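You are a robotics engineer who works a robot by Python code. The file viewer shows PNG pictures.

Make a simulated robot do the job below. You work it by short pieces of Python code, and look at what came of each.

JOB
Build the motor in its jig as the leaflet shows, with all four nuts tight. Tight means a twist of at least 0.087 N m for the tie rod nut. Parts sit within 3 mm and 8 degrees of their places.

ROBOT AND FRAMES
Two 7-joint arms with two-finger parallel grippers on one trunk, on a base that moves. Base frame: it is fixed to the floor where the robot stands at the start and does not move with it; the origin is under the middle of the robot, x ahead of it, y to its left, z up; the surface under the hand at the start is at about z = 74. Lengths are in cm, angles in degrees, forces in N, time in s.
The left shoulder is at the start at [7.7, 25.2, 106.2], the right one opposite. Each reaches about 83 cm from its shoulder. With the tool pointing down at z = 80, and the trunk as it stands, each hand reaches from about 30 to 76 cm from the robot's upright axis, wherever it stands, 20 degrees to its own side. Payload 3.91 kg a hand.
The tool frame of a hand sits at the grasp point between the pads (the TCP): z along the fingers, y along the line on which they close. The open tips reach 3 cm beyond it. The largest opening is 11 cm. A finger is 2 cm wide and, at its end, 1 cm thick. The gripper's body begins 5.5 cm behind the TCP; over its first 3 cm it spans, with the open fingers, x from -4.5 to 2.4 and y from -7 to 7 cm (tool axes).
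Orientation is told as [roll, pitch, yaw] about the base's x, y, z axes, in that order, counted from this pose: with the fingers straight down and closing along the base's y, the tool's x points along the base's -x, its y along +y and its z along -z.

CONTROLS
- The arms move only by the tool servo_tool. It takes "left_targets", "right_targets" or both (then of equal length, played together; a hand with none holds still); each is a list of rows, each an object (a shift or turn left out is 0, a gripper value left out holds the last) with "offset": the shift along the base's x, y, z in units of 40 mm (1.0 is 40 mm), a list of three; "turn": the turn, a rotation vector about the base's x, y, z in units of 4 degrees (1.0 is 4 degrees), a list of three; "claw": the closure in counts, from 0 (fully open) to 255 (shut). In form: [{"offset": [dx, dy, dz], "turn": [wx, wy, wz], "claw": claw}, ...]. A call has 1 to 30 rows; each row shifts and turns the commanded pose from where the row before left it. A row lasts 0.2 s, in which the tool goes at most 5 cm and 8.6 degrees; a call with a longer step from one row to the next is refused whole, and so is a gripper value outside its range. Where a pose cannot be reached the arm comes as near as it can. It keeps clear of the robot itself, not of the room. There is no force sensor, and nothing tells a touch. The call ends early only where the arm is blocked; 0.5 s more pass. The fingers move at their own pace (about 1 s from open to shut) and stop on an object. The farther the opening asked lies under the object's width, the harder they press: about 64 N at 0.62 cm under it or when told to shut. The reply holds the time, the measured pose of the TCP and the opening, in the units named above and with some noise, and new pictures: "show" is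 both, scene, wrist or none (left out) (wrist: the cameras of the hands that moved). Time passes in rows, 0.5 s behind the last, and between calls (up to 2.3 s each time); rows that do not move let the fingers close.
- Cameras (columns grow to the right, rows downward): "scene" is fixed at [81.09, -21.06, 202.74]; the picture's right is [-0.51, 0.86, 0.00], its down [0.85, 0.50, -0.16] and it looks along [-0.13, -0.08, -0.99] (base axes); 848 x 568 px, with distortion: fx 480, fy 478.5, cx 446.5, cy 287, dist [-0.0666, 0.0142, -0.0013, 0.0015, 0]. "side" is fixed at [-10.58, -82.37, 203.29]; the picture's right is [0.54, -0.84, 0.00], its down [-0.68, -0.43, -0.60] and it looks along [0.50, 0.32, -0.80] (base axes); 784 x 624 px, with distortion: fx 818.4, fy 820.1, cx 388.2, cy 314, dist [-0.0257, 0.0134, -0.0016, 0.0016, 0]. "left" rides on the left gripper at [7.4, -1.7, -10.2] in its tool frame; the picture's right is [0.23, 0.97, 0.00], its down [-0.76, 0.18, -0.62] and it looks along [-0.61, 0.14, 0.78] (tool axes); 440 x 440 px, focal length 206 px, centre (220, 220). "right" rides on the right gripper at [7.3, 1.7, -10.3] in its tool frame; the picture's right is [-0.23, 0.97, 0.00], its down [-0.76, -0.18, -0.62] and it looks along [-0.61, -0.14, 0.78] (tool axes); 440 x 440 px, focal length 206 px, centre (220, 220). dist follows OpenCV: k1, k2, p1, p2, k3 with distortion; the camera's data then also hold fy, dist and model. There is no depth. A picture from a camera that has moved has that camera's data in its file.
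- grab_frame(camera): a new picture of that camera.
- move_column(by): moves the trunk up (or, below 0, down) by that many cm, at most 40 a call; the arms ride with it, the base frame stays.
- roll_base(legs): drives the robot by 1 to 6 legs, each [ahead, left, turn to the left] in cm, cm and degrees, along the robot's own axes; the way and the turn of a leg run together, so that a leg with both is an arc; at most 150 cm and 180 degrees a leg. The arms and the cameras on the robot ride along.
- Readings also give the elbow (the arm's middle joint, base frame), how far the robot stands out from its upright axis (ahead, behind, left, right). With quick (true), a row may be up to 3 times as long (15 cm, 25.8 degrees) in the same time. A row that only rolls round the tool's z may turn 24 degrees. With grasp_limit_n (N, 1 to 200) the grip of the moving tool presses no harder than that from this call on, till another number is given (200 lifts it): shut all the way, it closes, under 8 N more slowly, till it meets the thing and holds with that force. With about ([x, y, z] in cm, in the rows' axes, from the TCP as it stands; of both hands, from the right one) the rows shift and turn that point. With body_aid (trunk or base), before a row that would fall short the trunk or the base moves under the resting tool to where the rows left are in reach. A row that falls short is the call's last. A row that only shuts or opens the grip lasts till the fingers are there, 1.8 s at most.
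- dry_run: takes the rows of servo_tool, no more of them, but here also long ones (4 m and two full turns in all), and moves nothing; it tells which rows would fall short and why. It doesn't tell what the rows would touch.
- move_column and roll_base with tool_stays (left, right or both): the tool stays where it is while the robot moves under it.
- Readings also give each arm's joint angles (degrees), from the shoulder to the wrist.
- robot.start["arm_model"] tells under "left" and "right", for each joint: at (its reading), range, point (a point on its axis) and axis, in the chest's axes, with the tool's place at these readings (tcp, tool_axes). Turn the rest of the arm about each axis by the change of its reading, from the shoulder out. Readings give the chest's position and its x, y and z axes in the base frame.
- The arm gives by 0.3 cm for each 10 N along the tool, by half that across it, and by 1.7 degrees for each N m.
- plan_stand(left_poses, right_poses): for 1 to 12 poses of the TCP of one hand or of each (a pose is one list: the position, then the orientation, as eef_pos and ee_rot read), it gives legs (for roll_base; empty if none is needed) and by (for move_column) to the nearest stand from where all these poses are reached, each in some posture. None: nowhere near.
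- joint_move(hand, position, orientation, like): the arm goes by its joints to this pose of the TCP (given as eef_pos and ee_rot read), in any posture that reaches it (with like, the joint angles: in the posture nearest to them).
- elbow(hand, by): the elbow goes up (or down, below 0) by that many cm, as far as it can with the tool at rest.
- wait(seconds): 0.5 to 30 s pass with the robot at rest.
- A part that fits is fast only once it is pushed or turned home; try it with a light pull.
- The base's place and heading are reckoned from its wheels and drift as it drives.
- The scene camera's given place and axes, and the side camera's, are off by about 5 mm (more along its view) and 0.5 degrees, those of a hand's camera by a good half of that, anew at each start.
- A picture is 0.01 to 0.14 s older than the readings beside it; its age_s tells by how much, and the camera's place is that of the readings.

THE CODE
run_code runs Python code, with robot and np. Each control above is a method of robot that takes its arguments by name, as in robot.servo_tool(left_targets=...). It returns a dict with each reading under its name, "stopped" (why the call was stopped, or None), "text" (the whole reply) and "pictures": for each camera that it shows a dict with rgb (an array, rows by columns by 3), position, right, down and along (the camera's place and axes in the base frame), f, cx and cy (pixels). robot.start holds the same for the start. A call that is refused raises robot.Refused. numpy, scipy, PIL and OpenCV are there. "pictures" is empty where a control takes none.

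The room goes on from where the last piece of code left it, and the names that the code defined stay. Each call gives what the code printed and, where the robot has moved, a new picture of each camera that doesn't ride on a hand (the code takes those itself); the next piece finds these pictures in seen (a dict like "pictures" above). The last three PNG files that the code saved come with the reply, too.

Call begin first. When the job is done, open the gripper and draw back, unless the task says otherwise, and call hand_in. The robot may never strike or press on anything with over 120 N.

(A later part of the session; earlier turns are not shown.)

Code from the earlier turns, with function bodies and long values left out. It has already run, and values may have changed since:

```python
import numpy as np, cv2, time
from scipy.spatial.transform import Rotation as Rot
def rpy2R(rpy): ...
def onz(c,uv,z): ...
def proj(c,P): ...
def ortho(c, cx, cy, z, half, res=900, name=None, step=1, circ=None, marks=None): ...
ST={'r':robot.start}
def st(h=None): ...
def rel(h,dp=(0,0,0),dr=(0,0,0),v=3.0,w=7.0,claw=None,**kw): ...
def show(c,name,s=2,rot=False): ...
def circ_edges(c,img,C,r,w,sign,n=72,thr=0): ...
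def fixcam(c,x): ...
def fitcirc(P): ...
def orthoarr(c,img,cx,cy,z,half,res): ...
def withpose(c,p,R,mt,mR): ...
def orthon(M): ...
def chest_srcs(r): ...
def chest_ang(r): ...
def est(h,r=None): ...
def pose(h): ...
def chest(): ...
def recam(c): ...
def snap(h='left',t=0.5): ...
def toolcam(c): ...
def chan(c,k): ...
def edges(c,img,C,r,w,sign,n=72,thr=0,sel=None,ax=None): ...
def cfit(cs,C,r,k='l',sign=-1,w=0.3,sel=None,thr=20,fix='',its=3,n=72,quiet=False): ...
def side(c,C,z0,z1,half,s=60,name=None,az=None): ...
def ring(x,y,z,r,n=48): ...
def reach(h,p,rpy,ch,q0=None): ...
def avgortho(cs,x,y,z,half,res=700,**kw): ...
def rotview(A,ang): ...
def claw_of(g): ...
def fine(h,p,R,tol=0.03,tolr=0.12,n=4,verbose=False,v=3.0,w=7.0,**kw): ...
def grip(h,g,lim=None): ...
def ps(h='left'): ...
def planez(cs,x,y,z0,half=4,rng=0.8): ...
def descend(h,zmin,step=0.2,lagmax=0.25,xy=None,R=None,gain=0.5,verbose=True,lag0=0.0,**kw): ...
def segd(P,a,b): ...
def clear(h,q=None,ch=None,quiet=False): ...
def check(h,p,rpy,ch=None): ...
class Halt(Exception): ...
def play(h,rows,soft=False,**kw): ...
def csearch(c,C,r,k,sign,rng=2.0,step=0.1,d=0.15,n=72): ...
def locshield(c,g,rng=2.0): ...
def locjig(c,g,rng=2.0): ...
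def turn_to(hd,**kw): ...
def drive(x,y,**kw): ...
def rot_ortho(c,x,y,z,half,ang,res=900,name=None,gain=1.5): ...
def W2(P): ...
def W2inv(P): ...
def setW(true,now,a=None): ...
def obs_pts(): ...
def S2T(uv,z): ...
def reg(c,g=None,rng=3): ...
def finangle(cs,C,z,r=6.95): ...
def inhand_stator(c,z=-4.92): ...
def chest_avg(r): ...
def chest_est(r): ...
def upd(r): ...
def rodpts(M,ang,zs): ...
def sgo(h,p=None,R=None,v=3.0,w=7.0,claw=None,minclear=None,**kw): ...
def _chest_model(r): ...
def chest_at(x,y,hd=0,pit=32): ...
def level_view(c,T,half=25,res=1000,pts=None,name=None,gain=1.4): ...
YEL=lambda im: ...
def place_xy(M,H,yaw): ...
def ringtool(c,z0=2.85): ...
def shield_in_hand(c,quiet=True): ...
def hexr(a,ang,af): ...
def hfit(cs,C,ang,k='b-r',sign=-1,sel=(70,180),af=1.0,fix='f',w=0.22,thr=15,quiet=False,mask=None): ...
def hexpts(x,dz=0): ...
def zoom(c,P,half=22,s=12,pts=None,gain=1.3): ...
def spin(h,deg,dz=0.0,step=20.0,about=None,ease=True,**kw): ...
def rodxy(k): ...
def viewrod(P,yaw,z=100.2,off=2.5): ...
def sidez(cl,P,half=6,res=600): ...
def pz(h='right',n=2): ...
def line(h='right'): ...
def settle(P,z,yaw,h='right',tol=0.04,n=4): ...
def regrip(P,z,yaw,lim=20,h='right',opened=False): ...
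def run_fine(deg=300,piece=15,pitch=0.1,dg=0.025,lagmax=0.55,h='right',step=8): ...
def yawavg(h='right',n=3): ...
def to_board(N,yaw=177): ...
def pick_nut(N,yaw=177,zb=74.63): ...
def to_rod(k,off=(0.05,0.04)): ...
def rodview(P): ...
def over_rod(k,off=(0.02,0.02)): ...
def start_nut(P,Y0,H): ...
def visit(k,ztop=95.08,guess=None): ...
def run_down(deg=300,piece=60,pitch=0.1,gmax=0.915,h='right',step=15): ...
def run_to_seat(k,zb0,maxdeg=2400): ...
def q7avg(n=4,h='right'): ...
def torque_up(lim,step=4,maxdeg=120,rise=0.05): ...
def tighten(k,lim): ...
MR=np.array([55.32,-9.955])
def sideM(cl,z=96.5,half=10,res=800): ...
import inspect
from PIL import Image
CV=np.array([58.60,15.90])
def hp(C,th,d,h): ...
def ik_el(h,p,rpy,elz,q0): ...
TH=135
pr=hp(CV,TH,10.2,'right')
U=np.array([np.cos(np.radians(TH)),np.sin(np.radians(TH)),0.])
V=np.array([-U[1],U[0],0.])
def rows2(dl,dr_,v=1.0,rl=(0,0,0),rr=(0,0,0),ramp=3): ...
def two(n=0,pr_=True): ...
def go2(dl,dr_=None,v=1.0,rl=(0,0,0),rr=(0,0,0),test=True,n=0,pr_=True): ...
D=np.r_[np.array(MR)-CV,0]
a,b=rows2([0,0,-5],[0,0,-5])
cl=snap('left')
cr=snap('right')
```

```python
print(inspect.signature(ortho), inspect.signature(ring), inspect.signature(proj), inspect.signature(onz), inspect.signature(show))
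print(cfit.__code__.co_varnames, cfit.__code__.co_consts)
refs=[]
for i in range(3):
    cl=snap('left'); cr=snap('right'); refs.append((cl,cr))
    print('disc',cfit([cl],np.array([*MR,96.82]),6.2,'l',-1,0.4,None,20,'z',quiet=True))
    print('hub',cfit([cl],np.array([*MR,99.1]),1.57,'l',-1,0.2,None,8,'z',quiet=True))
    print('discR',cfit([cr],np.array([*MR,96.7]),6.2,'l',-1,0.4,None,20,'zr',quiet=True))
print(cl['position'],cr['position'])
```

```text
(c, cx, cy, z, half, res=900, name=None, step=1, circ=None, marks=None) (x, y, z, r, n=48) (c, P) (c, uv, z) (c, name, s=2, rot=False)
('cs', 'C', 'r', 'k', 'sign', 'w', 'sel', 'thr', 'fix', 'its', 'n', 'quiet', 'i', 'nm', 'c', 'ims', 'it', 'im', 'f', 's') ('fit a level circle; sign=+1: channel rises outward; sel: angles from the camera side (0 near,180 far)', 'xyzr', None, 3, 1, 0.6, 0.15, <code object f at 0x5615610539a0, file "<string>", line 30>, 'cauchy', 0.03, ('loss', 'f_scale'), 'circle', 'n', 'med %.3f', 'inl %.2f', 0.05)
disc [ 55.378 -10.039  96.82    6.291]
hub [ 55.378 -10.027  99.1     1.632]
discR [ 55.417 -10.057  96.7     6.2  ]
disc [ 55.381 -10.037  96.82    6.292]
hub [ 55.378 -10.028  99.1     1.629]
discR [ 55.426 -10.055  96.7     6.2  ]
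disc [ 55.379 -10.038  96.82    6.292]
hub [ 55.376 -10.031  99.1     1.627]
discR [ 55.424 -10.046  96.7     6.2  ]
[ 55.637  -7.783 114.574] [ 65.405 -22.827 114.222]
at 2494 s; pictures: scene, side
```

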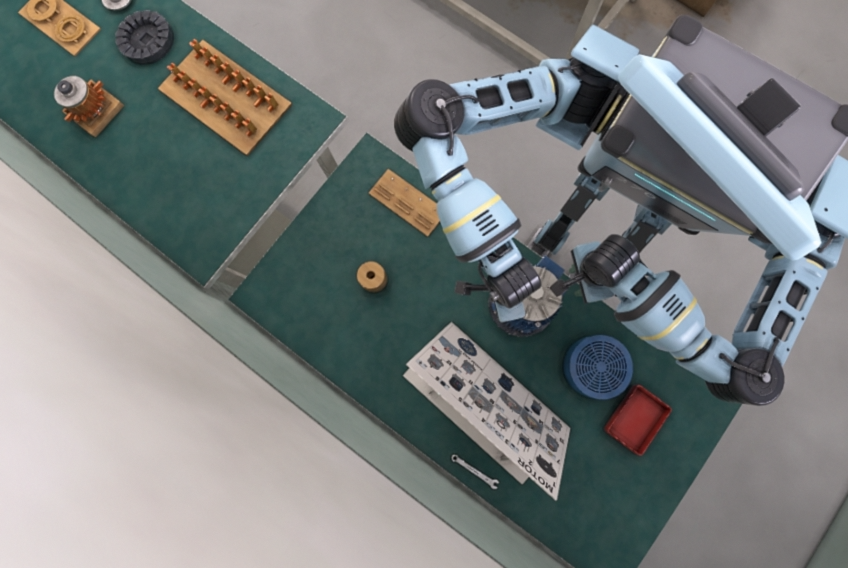

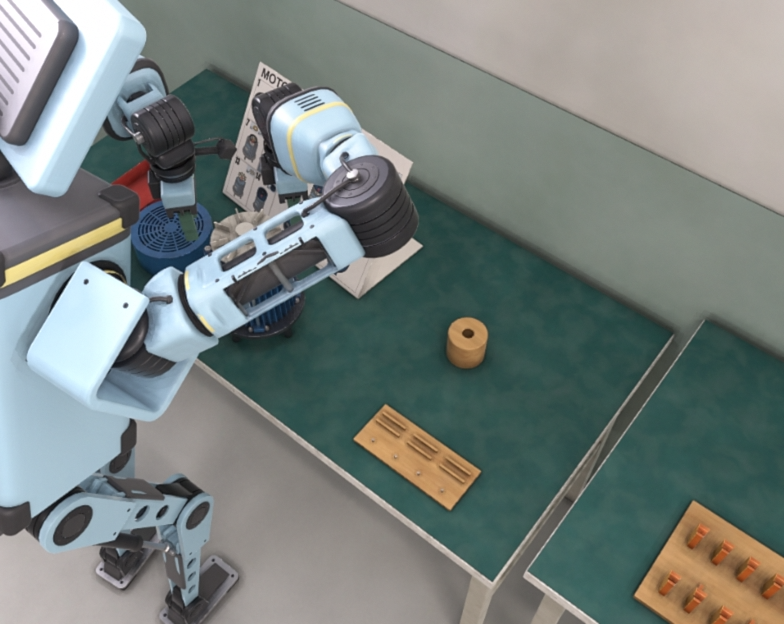

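```python
MF=np.array([55.39,-10.04])
go2([0,0,3],v=1.5)
go2(-D,v=1.8)
go2(U*1.3,-U*1.3)
go2([0,0,-12],v=1.5); st(); clear('right')
go2([0,0,-7],v=1.2); st(); clear('right'); clear('left')
cl=snap('left'); cr=snap('right')
Image.fromarray(np.hstack([cl['rgb'],cr['rgb']])).resize((1760,880),Image.LANCZOS).save('b.png')
```

```text
mid [ 55.29 -10.02 107.06] span 17.18 lat 0.12 dz 0.13 rotL(u,v,z) [0.1 0.2 0. ] rotR [-0.   0.1  0. ]
mid [ 58.62  15.83 106.95] span 17.28 lat 0.23 dz 0.31 rotL(u,v,z) [0.2 0.1 0.1] rotR [0.1 0.1 0.1]
mid [ 58.67  15.8  107.04] span 20.07 lat 0.09 dz 0.03 rotL(u,v,z) [0.1 0.3 0.1] rotR [-0.1  0.1 -0. ]
mid [58.61 15.84 95.04] span 20.07 lat 0.03 dz -0.14 rotL(u,v,z) [0.1 0.1 0.2] rotR [-0.1  0.1  0. ]
left [51.93, 23.34, 94.98] [0.0, 0.1, 135.0] gap 4.02 q [97.0, 55.1, -84.2, 131.9, -99.8, 90.9, 29.9] el [40.88, 52.52, 114.07]
right [66.09, 9.1, 95.11] [0.0, 0.1, 135.0] gap 4.04 q [122.3, -5.2, -115.4, 71.6, 110.0, -69.3, -62.8] el [54.57, -17.67, 123.8]
t 2502.5 base [16.59, 0.57, 1.6] chest [19.58, 0.84, 119.53] [-44.6, 6.8]
   clear [(7.9, 'body', 'mfan'), (8.1, 'body', 'motor'), (12.0, 'body', 'mshaft')]
mid [58.61 15.73 88.03] span 19.98 lat 0.09 dz -0.07 rotL(u,v,z) [0.1 0.2 0.1] rotR [-0.   0.2  0. ]
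left [51.97, 23.12, 88.11] [0.0, 0.2, 135.0] gap 4.02 q [90.5, 53.8, -90.1, 128.3, -110.1, 84.3, 29.0] el [40.58, 51.66, 110.85]
right [66.2, 9.15, 88.03] [-0.1, 0.2, 135.0] gap 4.04 q [115.4, -7.2, -119.5, 68.1, 106.2, -64.2, -62.9] el [54.56, -16.59, 119.62]
t 2504.7 base [16.59, 0.57, 1.6] chest [19.61, 0.82, 119.56] [-44.6, 6.8]
   clear [(5.1, 'body', 'motor'), (6.8, 'body', 'mfan'), (7.7, 'fore', 'mfan')]
   clear [(12.0, 'body', 'cover'), (14.6, 'wrist', 'cover'), (16.5, 'cam', 'cover')]
at 2506 s; pictures: scene, side, b.png
```

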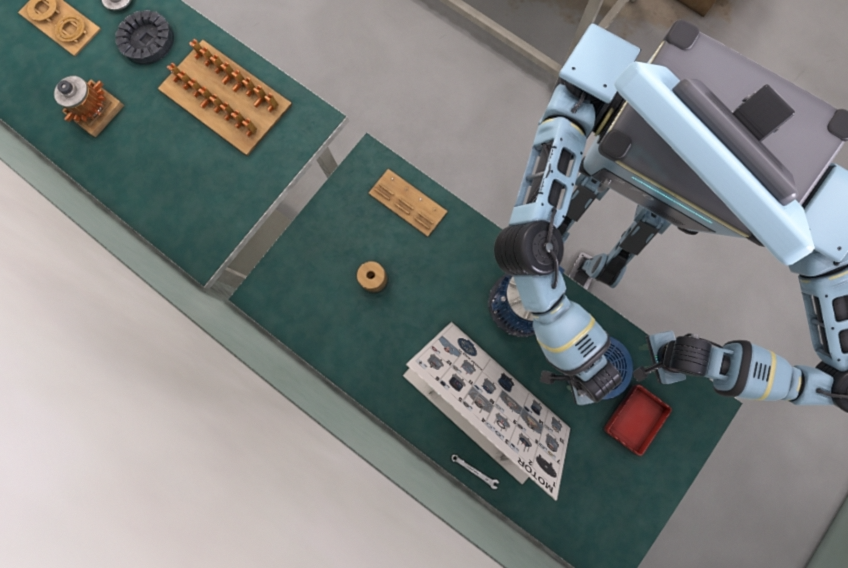

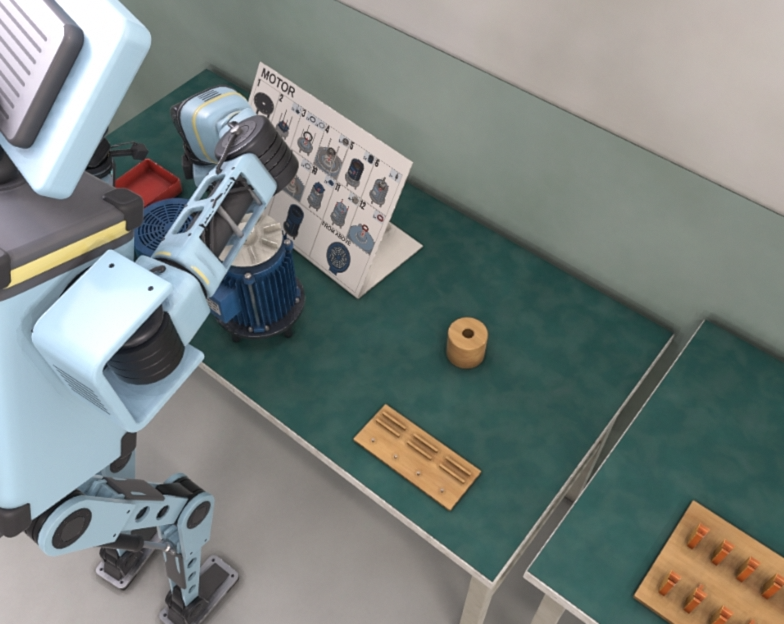

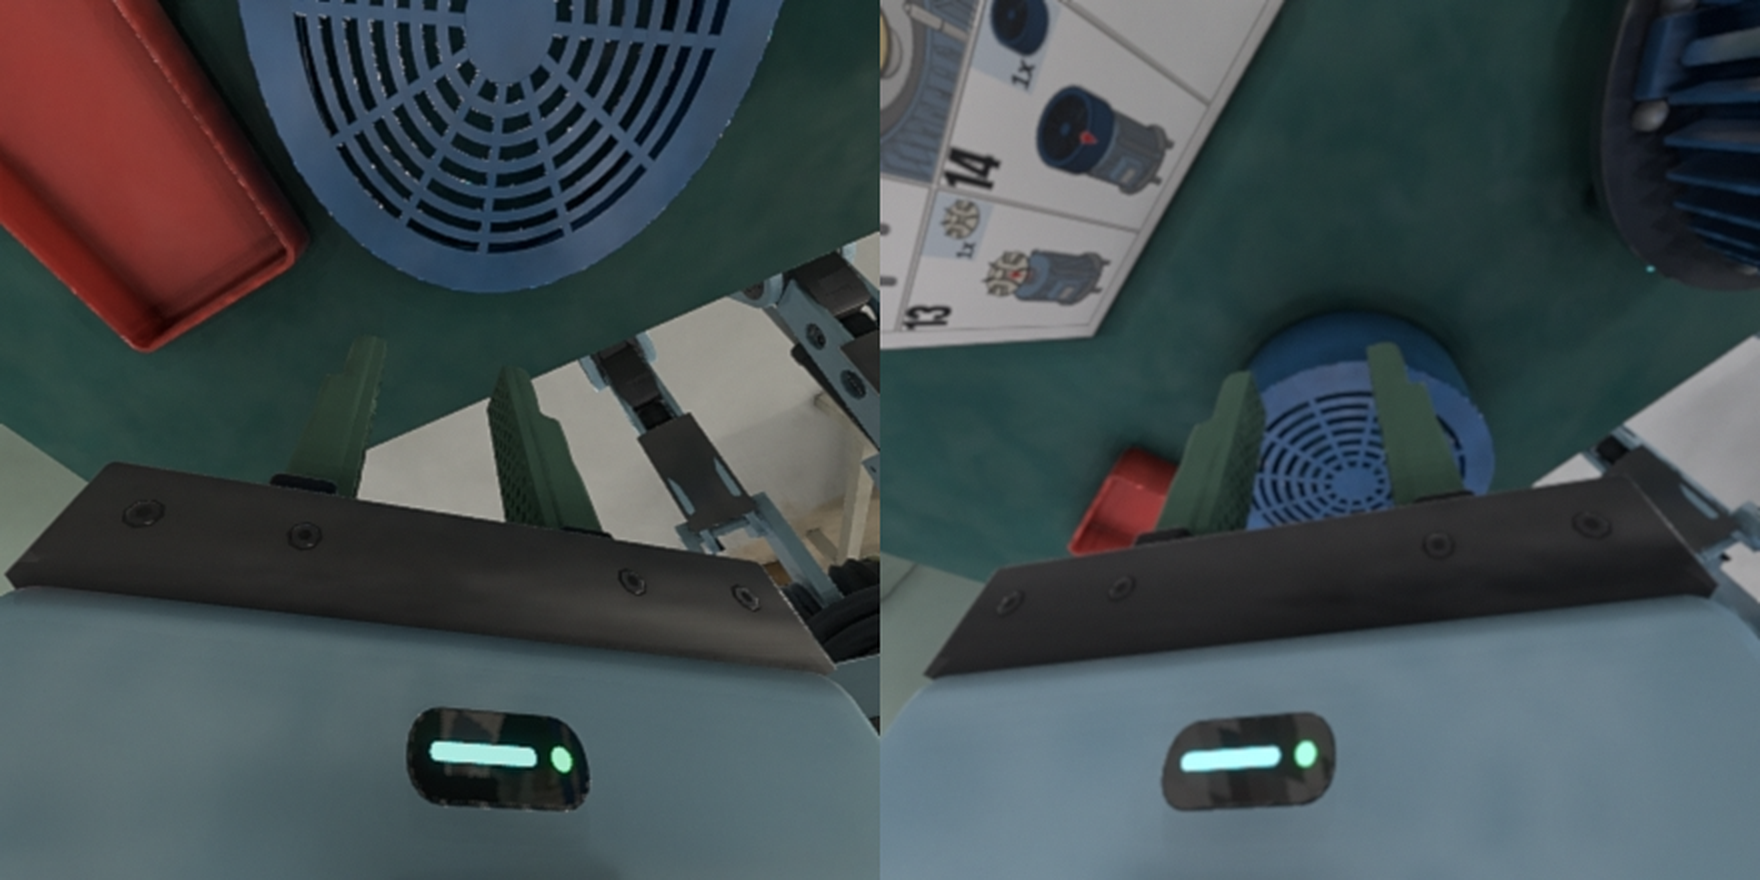

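```python
def covfit(z,C=None):
    cl=snap('left'); cr=snap('right')
    C=CV if C is None else C
    a=cfit([cl],np.array([*C,z]),8.315,'b-g',-1,0.4,None,8,'z',quiet=False)
    b=cfit([cr],np.array([*C,z]),8.315,'l',-1,0.4,None,8,'zr',quiet=False)
    return cl,cr,a,b
cl,cr,a,b=covfit(80.35)
upd(robot.elbow(hand='right',by=1.5)); st('right'); clear('right')
go2([0,0,-4],v=1.0); st(); clear('right')
cl,cr,a,b=covfit(80.35)
o1=ortho(cl,*CV,80.35,12,res=800,circ=[(*CV,8.3)]); o2=ortho(cr,*CV,80.35,12,res=800,circ=[(*CV,8.3)])
print(type(o1))
try: Image.fromarray(np.hstack([np.array(o1),np.array(o2)])).save('b.png')
except Exception as e: print(e)
```

```text
circle [58.604, 15.793, 80.35, 8.308] n 37 med 0.012 inl 0.89
circle [58.549, 16.059, 80.35, 8.315] n 45 med 0.064 inl 0.42
right [66.19, 9.17, 88.04] [-0.1, 0.1, 135.0] gap 4.04 q [118.9, -9.3, -125.0, 68.2, 112.8, -60.3, -64.4] el [54.59, -15.89, 121.49]
   clear [(5.2, 'body', 'motor'), (6.9, 'body', 'mfan'), (8.2, 'fore', 'mfan')]
mid [58.56 15.71 84.02] span 19.88 lat 0.10 dz 0.15 rotL(u,v,z) [0.2 0.2 0.1] rotR [0.  0.1 0. ]
left [51.96, 23.16, 84.14] [0.0, 0.2, 135.0] gap 4.02 q [86.5, 52.6, -92.2, 125.1, -115.1, 80.9, 28.3] el [40.04, 51.14, 109.02]
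right [66.13, 9.04, 83.99] [0.0, 0.1, 135.0] gap 4.04 q [111.2, -8.8, -122.1, 64.6, 104.9, -61.3, -63.8] el [54.63, -15.6, 116.81]
t 2509.4 base [16.59, 0.57, 1.6] chest [19.65, 0.79, 119.43] [-44.6, 6.8]
   clear [(4.5, 'fore', 'mfan'), (5.1, 'body', 'motor'), (5.9, 'fore', 'mshaft')]
circle [58.598, 15.786, 80.35, 8.302] n 36 med 0.013 inl 1.00
circle [58.458, 15.954, 80.35, 8.315] n 50 med 0.093 inl 0.34
<class 'PIL.Image.Image'>
at 2510 s; pictures: scene, side, b.png
```

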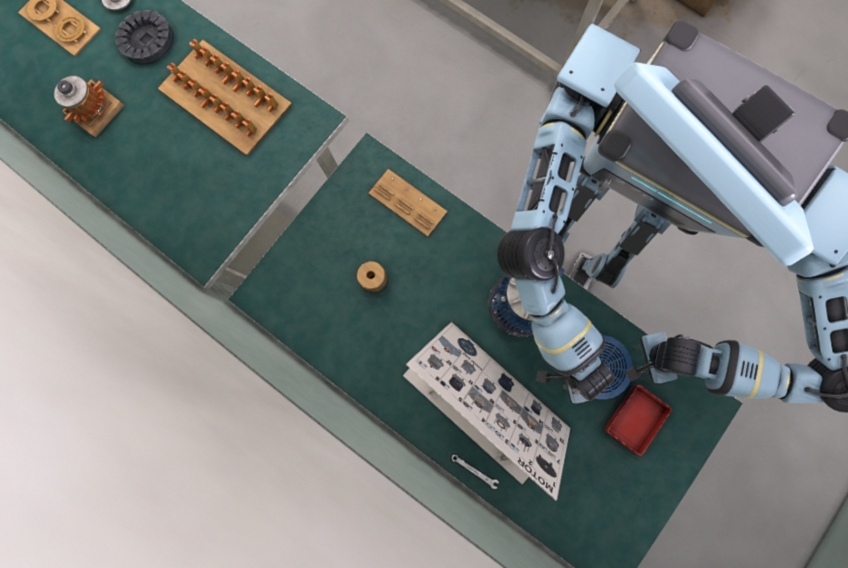

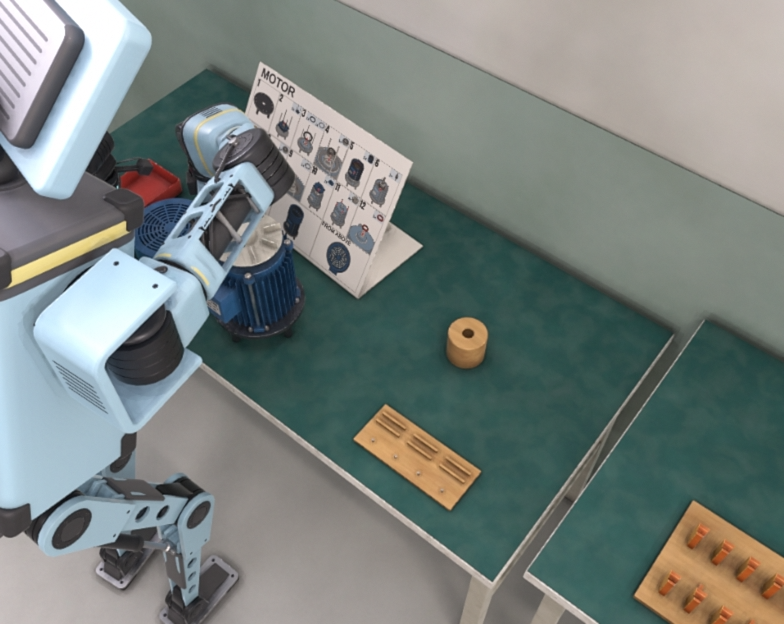

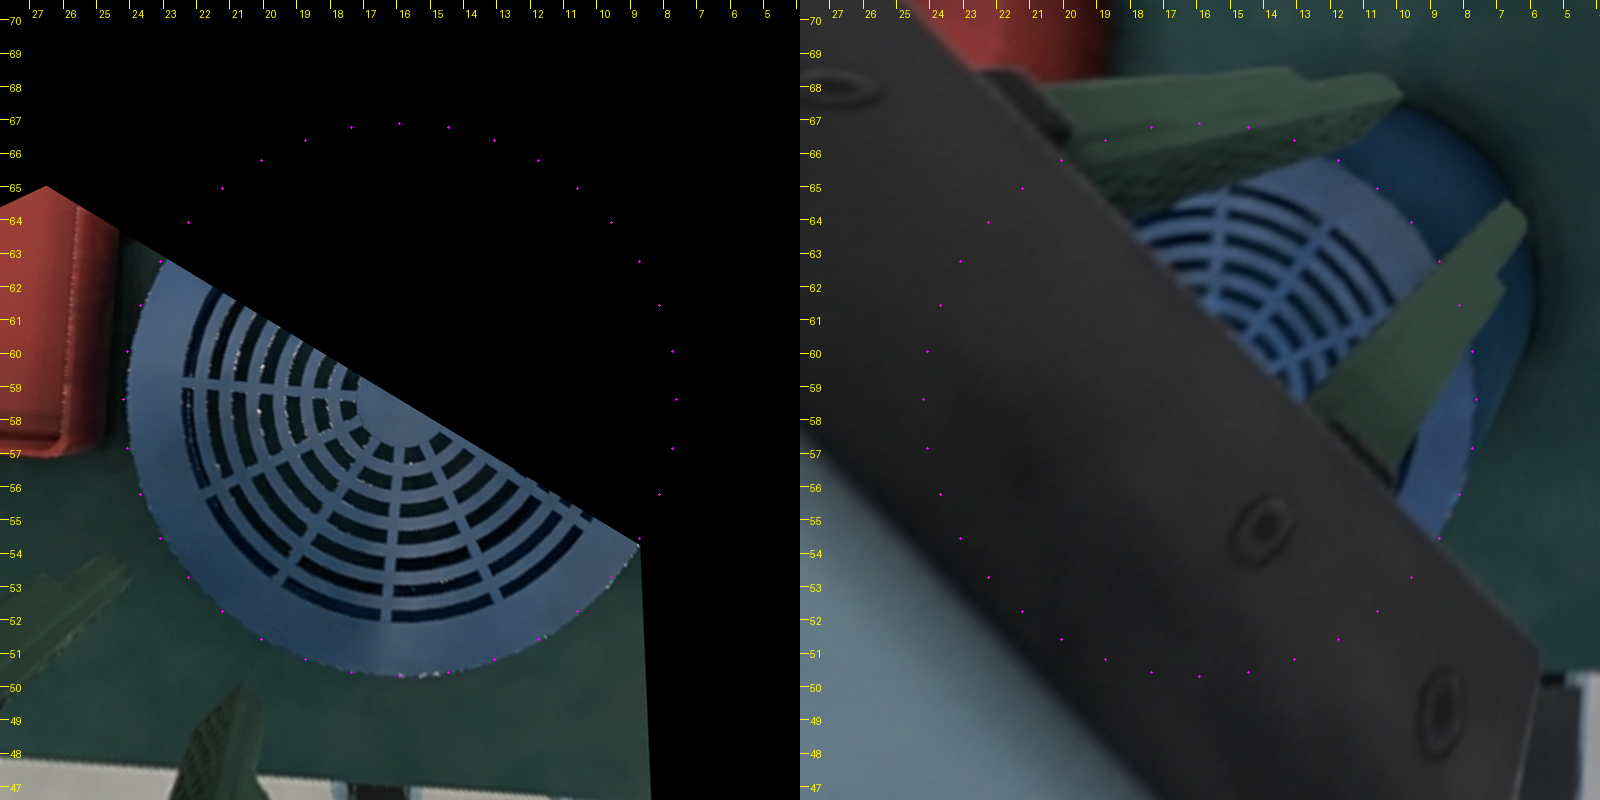

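```python
CV=np.array([58.60,15.80])
upd(robot.elbow(hand='right',by=3.5)); st('right'); clear('right')
m,d,rl,rr=two(1)
go2(np.r_[CV-m[:2],-2.0],v=1.0); st('right'); clear('right')
upd(robot.elbow(hand='right',by=1.5)); st('right'); clear('right')
m,d,rl,rr=two(1)
go2(np.r_[CV-m[:2],79.9-m[2]],v=0.8); st(); clear('right'); clear('left')
m,d,rl,rr=two(2)
cl=snap('left'); cr=snap('right')
Image.fromarray(np.hstack([cl['rgb'],cr['rgb']])).resize((1760,880),Image.LANCZOS).save('b.png')
```

```text
right [66.14, 9.05, 84.04] [-0.1, 0.1, 135.0] gap 4.04 q [118.1, -14.2, -135.2, 64.6, 121.2, -52.7, -68.0] el [53.66, -13.1, 120.27]
   clear [(5.1, 'body', 'motor'), (5.7, 'fore', 'mfan'), (6.8, 'body', 'mfan')]
mid [58.61 15.73 84.02] span 19.89 lat 0.08 dz 0.10 rotL(u,v,z) [0.1 0.2 0.1] rotR [-0.1  0.2 -0. ]
mid [58.6  15.8  82.02] span 19.98 lat 0.19 dz 0.08 rotL(u,v,z) [0.1 0.2 0.2] rotR [-0.   0.2  0. ]
right [66.08, 9.2, 82.18] [0.0, 0.1, 135.0] gap 4.04 q [111.1, -11.6, -127.9, 61.8, 109.8, -57.2, -65.8] el [53.94, -14.19, 116.63]
   clear [(3.5, 'fore', 'mfan'), (5.2, 'body', 'motor'), (5.2, 'fore', 'motor')]
right [66.06, 9.2, 82.17] [0.0, 0.1, 135.0] gap 4.04 q [113.0, -13.3, -132.1, 61.7, 115.1, -54.5, -67.1] el [53.51, -13.8, 117.87]
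   clear [(4.0, 'fore', 'mfan'), (5.2, 'body', 'motor'), (5.5, 'fore', 'motor')]
mid [58.59 15.79 82.07] span 19.94 lat 0.26 dz -0.00 rotL(u,v,z) [0.1 0.2 0.1] rotR [-0.1  0.1 -0. ]
mid [58.63 15.88 79.85] span 19.89 lat 0.08 dz -0.10 rotL(u,v,z) [0.1 0.1 0.1] rotR [-0.1  0.1  0. ]
left [52.02, 23.24, 79.89] [0.0, 0.1, 135.0] gap 4.02 q [82.1, 51.0, -94.4, 120.2, -120.0, 76.6, 27.0] el [40.36, 50.54, 107.18]
right [66.04, 9.24, 79.86] [0.0, 0.1, 135.0] gap 4.04 q [105.9, -11.1, -124.6, 58.7, 104.0, -58.8, -65.9] el [53.98, -14.87, 114.18]
t 2516.4 base [16.59, 0.57, 1.6] chest [19.62, 0.82, 119.5] [-44.6, 6.8]
   clear [(1.5, 'fore', 'mfan'), (3.1, 'fore', 'mshaft'), (3.2, 'fore', 'motor')]
   clear [(3.8, 'body', 'cover'), (6.4, 'wrist', 'cover'), (8.4, 'cam', 'cover')]
mid [58.63 15.87 79.86] span 19.89 lat 0.05 dz -0.12 rotL(u,v,z) [0.1 0.1 0.2] rotR [-0.1  0.1  0.1]
at 2518 s; pictures: scene, side, b.png
```

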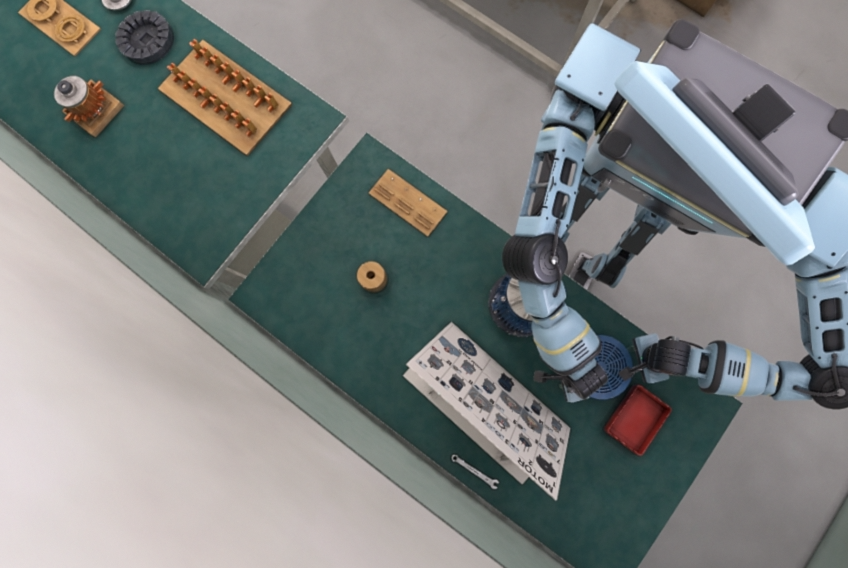

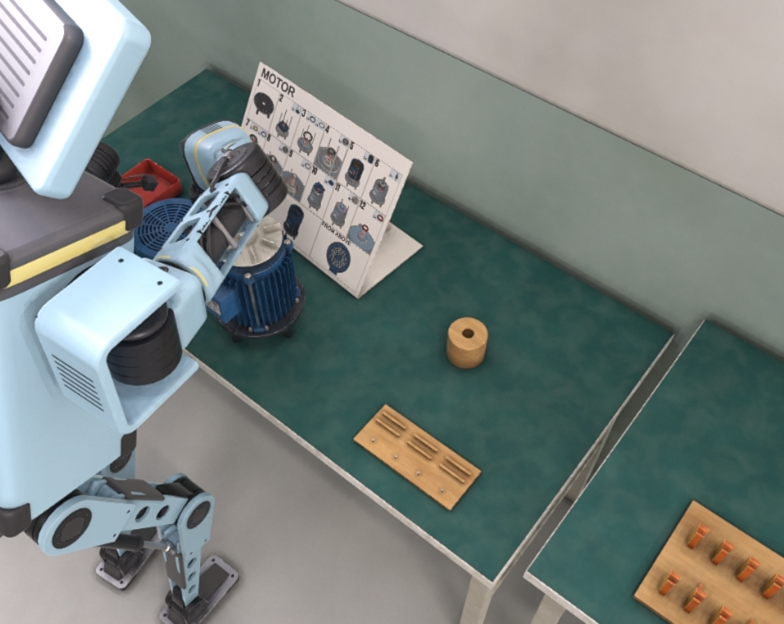

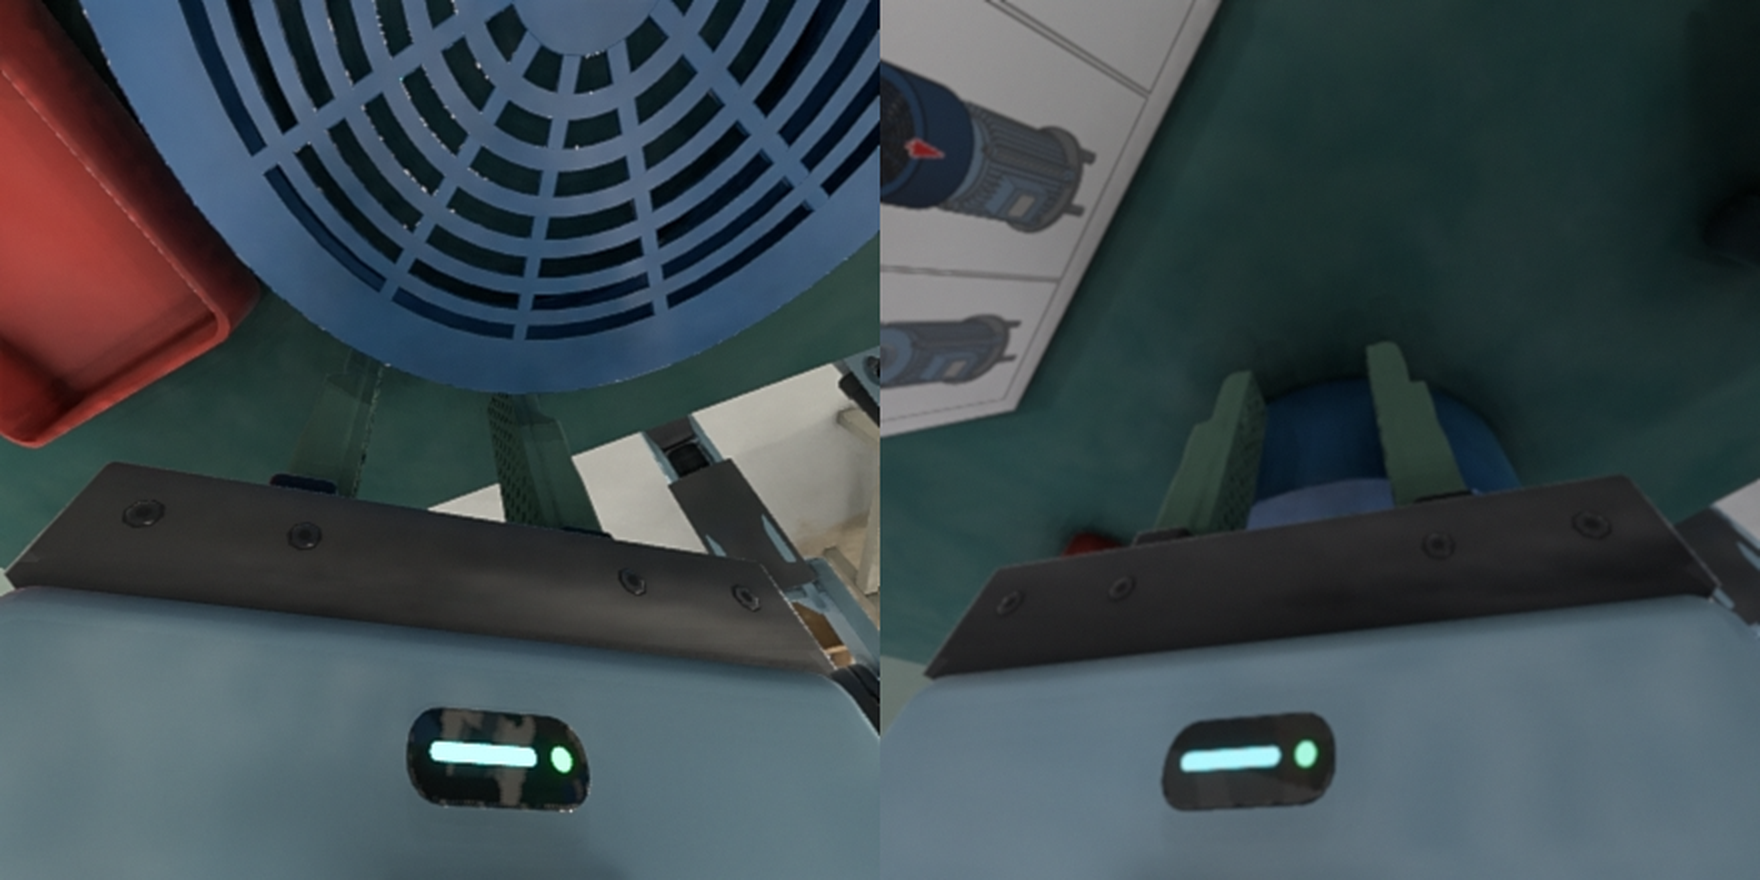

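```python
def elb(target=117.5):
    e=ST['right_elbow'][2] if 'right_elbow' in ST else None
    if e is not None and e<target-0.8:
        upd(robot.elbow(hand='right',by=float(target-e)))
    print('  elbow',ST.get('right_elbow'),end=''); clear('right')
elb()
m,d,rl,rr=two(1)
SP=19.9
c=np.r_[CV-m[:2],0]*0.7
go2(c-U*0.75,c+U*0.75,v=0.4,n=1); SP-=1.5; print('cmd span',SP)
elb()
for s in (0.4,0.4):
    go2(-U*s/2,U*s/2,v=0.2,n=2); SP-=s; print('cmd span',SP,'gaps',ST['left_finger_gap'],ST['right_finger_gap'],'elbow',ST['right_elbow']); clear('right')
cl=snap('left'); cr=snap('right')
Image.fromarray(np.hstack([cl['rgb'],cr['rgb']])).resize((1760,880),Image.LANCZOS).save('b.png')
```

```text
elbow None   clear [(1.6, 'fore', 'mfan'), (3.1, 'fore', 'mshaft'), (3.3, 'fore', 'motor')]
mid [58.63 15.85 79.86] span 19.88 lat 0.06 dz -0.13 rotL(u,v,z) [0.1 0.1 0.1] rotR [-0.   0.2  0.1]
mid [58.62 15.76 79.88] span 18.48 lat 0.24 dz -0.07 rotL(u,v,z) [0.1 0.2 0.1] rotR [-0.1  0.2 -0.1]
cmd span 18.4
  elbow None   clear [(1.2, 'fore', 'mfan'), (2.7, 'fore', 'mshaft'), (3.0, 'fore', 'motor')]
mid [58.6  15.8  79.87] span 18.00 lat 0.10 dz 0.02 rotL(u,v,z) [0.  0.2 0.2] rotR [-0.   0.1  0.1]
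Traceback (most recent call last):
  File "code204", line 14, in <module>
    go2(-U*s/2,U*s/2,v=0.2,n=2); SP-=s; print('cmd span',SP,'gaps',ST['left_finger_gap'],ST['right_finger_gap'],'elbow',ST['right_elbow']); clear('right')
                                                                   ~~^^^^^^^^^^^^^^^^^^^
KeyError: 'left_finger_gap'
at 2522 s; pictures: scene, side
```

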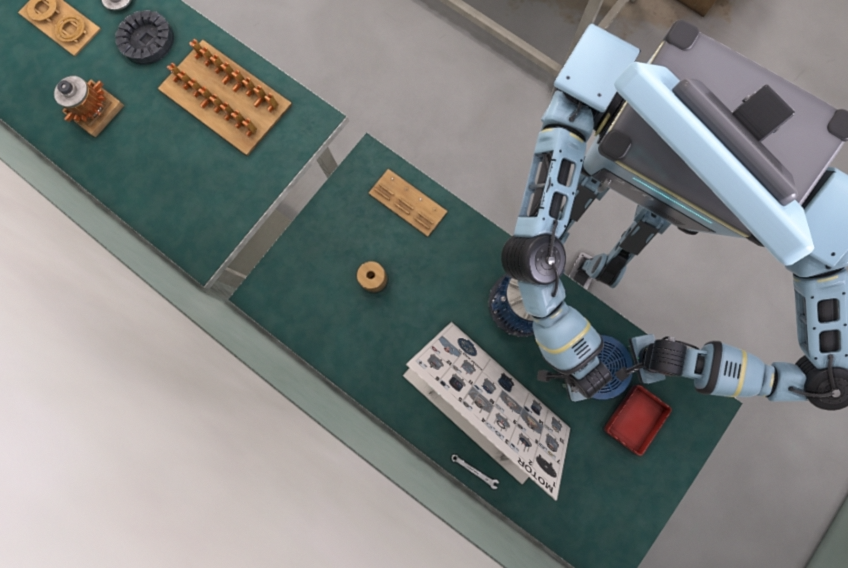

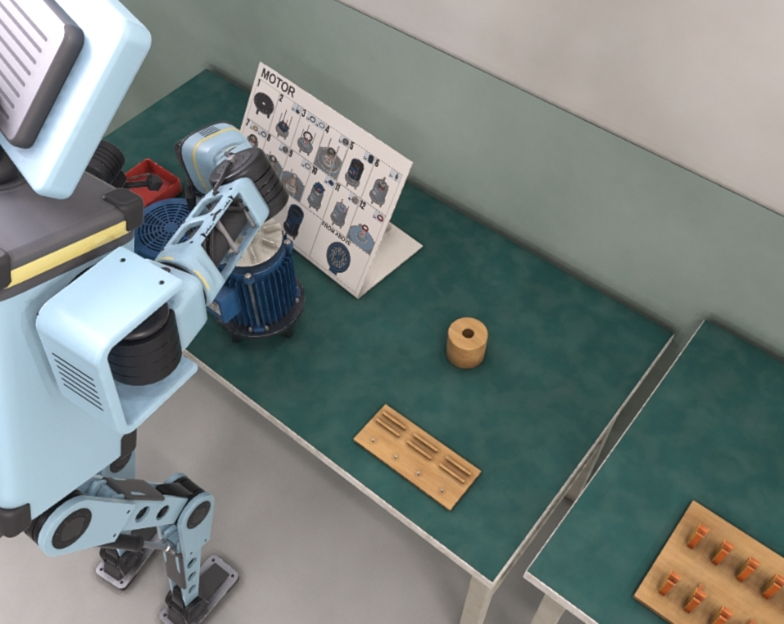

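```python
print(list(ST.keys()), SP)
def rd(): return ST['r']
print([k for k in rd().keys()])
def elb(target=117.0):
    e=rd()['right_elbow'][2]
    if e<target-0.8: upd(robot.elbow(hand='right',by=float(target-e)))
    print('  elbow',e,'->',rd()['right_elbow'],end=''); clear('right')
elb(); two(1)
for s in (0.3,0.3):
    go2(-U*s/2,U*s/2,v=0.2,n=2); SP-=s; print('cmd span %.2f'%SP,'gaps',rd()['left_finger_gap'],rd()['right_finger_gap'],'elbow',rd()['right_elbow']); clear('right')
cl=snap('left'); cr=snap('right')
Image.fromarray(np.hstack([cl['rgb'],cr['rgb']])).resize((1760,880),Image.LANCZOS).save('b.png')
```

```text
['r'] 18.0
['stopped', 'text', 't', 'left_eef_pos', 'left_ee_rot', 'left_finger_gap', 'left_joint angles', 'left_elbow', 'right_eef_pos', 'right_ee_rot', 'right_finger_gap', 'right_joint angles', 'right_elbow', 'trunk travel left (down, up)', 'robot x, y, heading', 'stands out', 'chest position', 'chest axes', 'pictures']
  elbow 113.26 -> [52.84, -12.33, 116.67]   clear [(2.6, 'fore', 'mfan'), (4.1, 'fore', 'motor'), (4.5, 'fore', 'mshaft')]
mid [58.54 15.8  79.85] span 18.03 lat 0.18 dz -0.01 rotL(u,v,z) [0.2 0.2 0.1] rotR [0.  0.1 0.1]
mid [58.61 15.82 79.89] span 17.80 lat 0.15 dz -0.01 rotL(u,v,z) [0.  0.2 0.2] rotR [-0.1  0.1  0. ]
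cmd span 17.70 gaps 4.02 4.04 elbow [53.28, -12.61, 116.65]
   clear [(2.6, 'fore', 'mfan'), (4.1, 'fore', 'motor'), (4.6, 'body', 'cover')]
mid [58.67 15.8  79.91] span 17.82 lat 0.16 dz -0.06 rotL(u,v,z) [0.  0.  0.3] rotR [-0.1  0.3  0. ]
cmd span 17.40 gaps 3.99 4.04 elbow [53.34, -12.64, 116.31]
   clear [(2.5, 'fore', 'mfan'), (4.1, 'fore', 'motor'), (4.4, 'fore', 'mshaft')]
at 2527 s; pictures: scene, side, b.png
```

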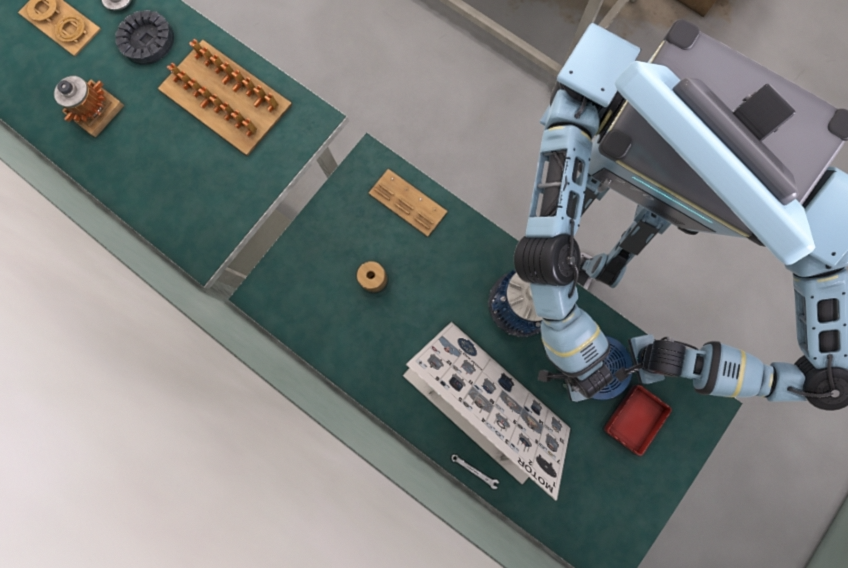

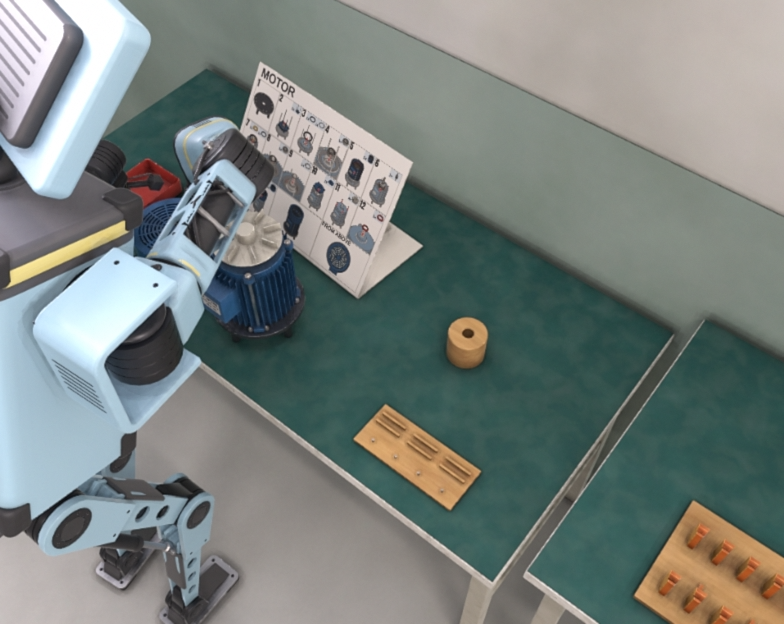

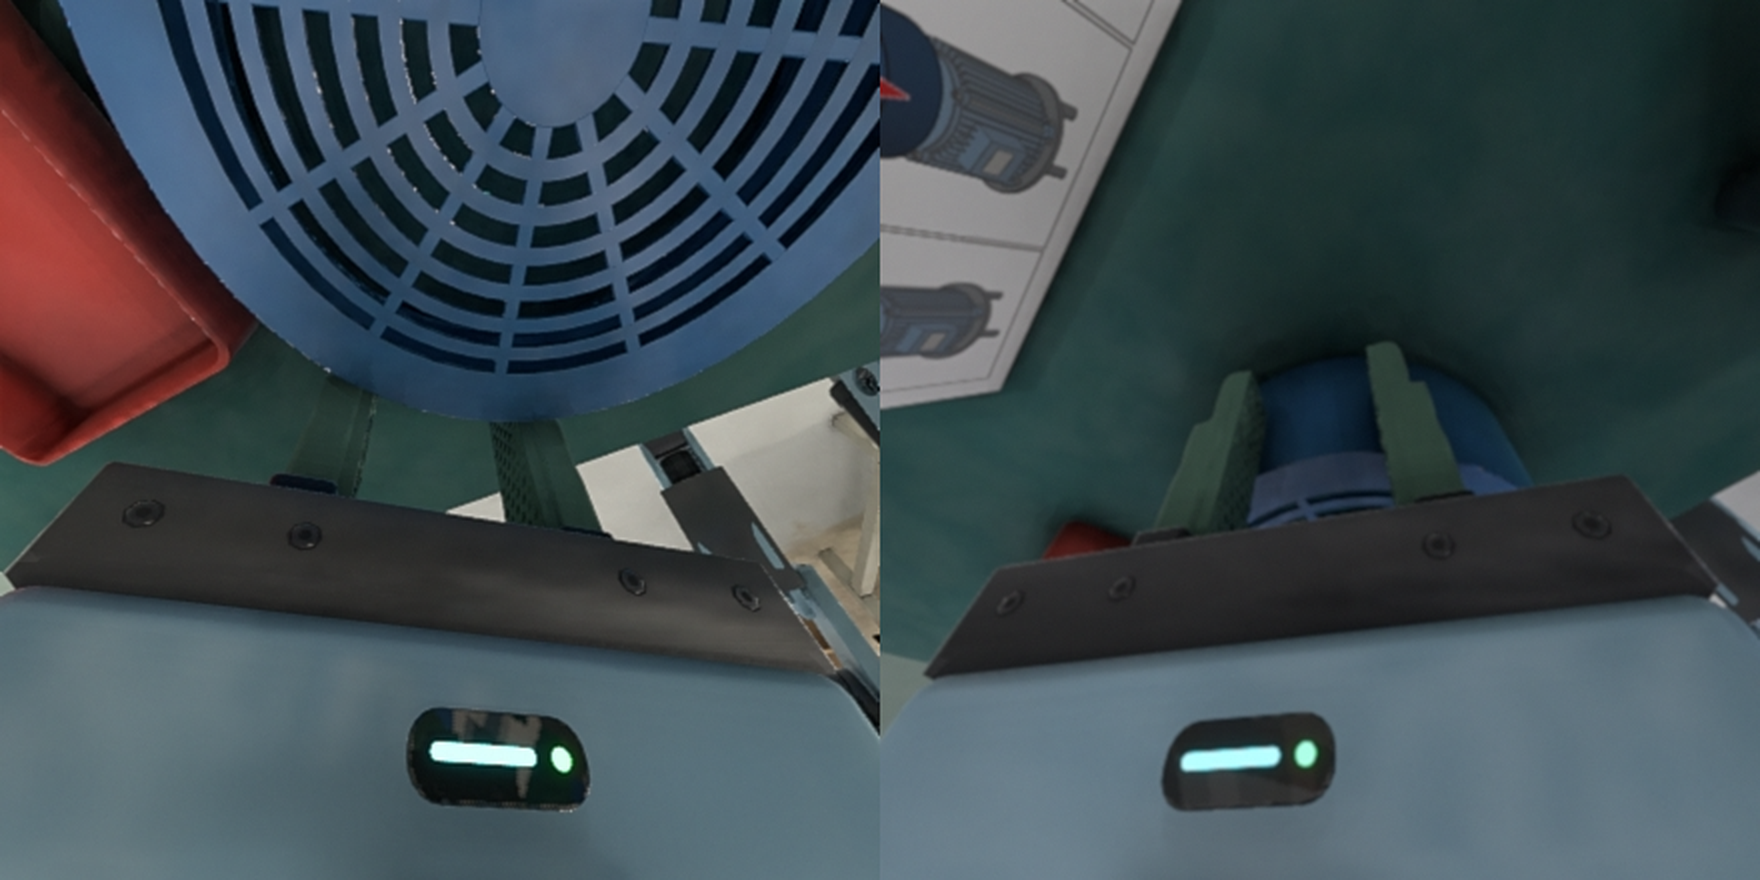

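```python
def covtool(cl,z0=None):
    pl,Rl=pose('left')
    ztop=pl[2]+0.45 if z0 is None else z0
    m=two(0,False)[0]
    a=cfit([cl],np.array([m[0],m[1],ztop]),8.305,'b-g',-1,0.4,None,8,'r',quiet=True)
    return a
def cstat(tag=''):
    cl=snap('left'); cr=snap('right')
    a=covtool(cl); m,d,rl,rr=two(0)
    print(tag,'cover top centre',np.round(a,2),'minus mid',np.round(a[:3]-m,2),'gaps',rd()['left_finger_gap'],rd()['right_finger_gap'],'elbow',rd()['right_elbow'])
    return cl,cr,a
s=0.45
go2(-U*s/2,U*s/2,v=0.15,n=1); SP-=s; print('cmd span %.2f'%SP)
cl0,cr0,a0=cstat('squeezed'); clear('right')
go2([0,0,1.2],v=0.3,n=1)
cl,cr,a=cstat('lifted'); clear('right')
Image.fromarray(np.vstack([np.hstack([cl0['rgb'],cr0['rgb']]),np.hstack([cl['rgb'],cr['rgb']])])).resize((1400,1400),Image.LANCZOS).save('b.png')
```

```text
mid [58.69 15.83 79.85] span 17.74 lat 0.10 dz -0.07 rotL(u,v,z) [ 0.  -0.2  0.3] rotR [-0.1  0.4  0.2]
cmd span 16.95
mid [58.68 15.8  79.85] span 17.73 lat 0.06 dz -0.07 rotL(u,v,z) [ 0.  -0.2  0.3] rotR [-0.   0.4  0.2]
squeezed cover top centre [58.76 15.76 80.38  8.3 ] minus mid [ 0.09 -0.04  0.53] gaps 4.05 4.03 elbow [53.58, -13.09, 115.57]
   clear [(2.2, 'fore', 'mfan'), (3.8, 'fore', 'motor'), (4.0, 'fore', 'mshaft')]
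mid [58.67 15.7  80.96] span 17.71 lat 0.08 dz 0.00 rotL(u,v,z) [ 0.1 -0.2  0.3] rotR [-0.1  0.5  0.2]
mid [58.66 15.71 80.96] span 17.73 lat 0.08 dz 0.01 rotL(u,v,z) [ 0.1 -0.3  0.3] rotR [-0.1  0.5  0.2]
lifted cover top centre [58.73 15.65 81.53  8.3 ] minus mid [ 0.07 -0.06  0.58] gaps 4.05 4.06 elbow [53.54, -15.23, 113.81]
   clear [(1.9, 'fore', 'mfan'), (3.3, 'fore', 'mshaft'), (3.8, 'fore', 'motor')]
at 2533 s; pictures: scene, side, b.png
```

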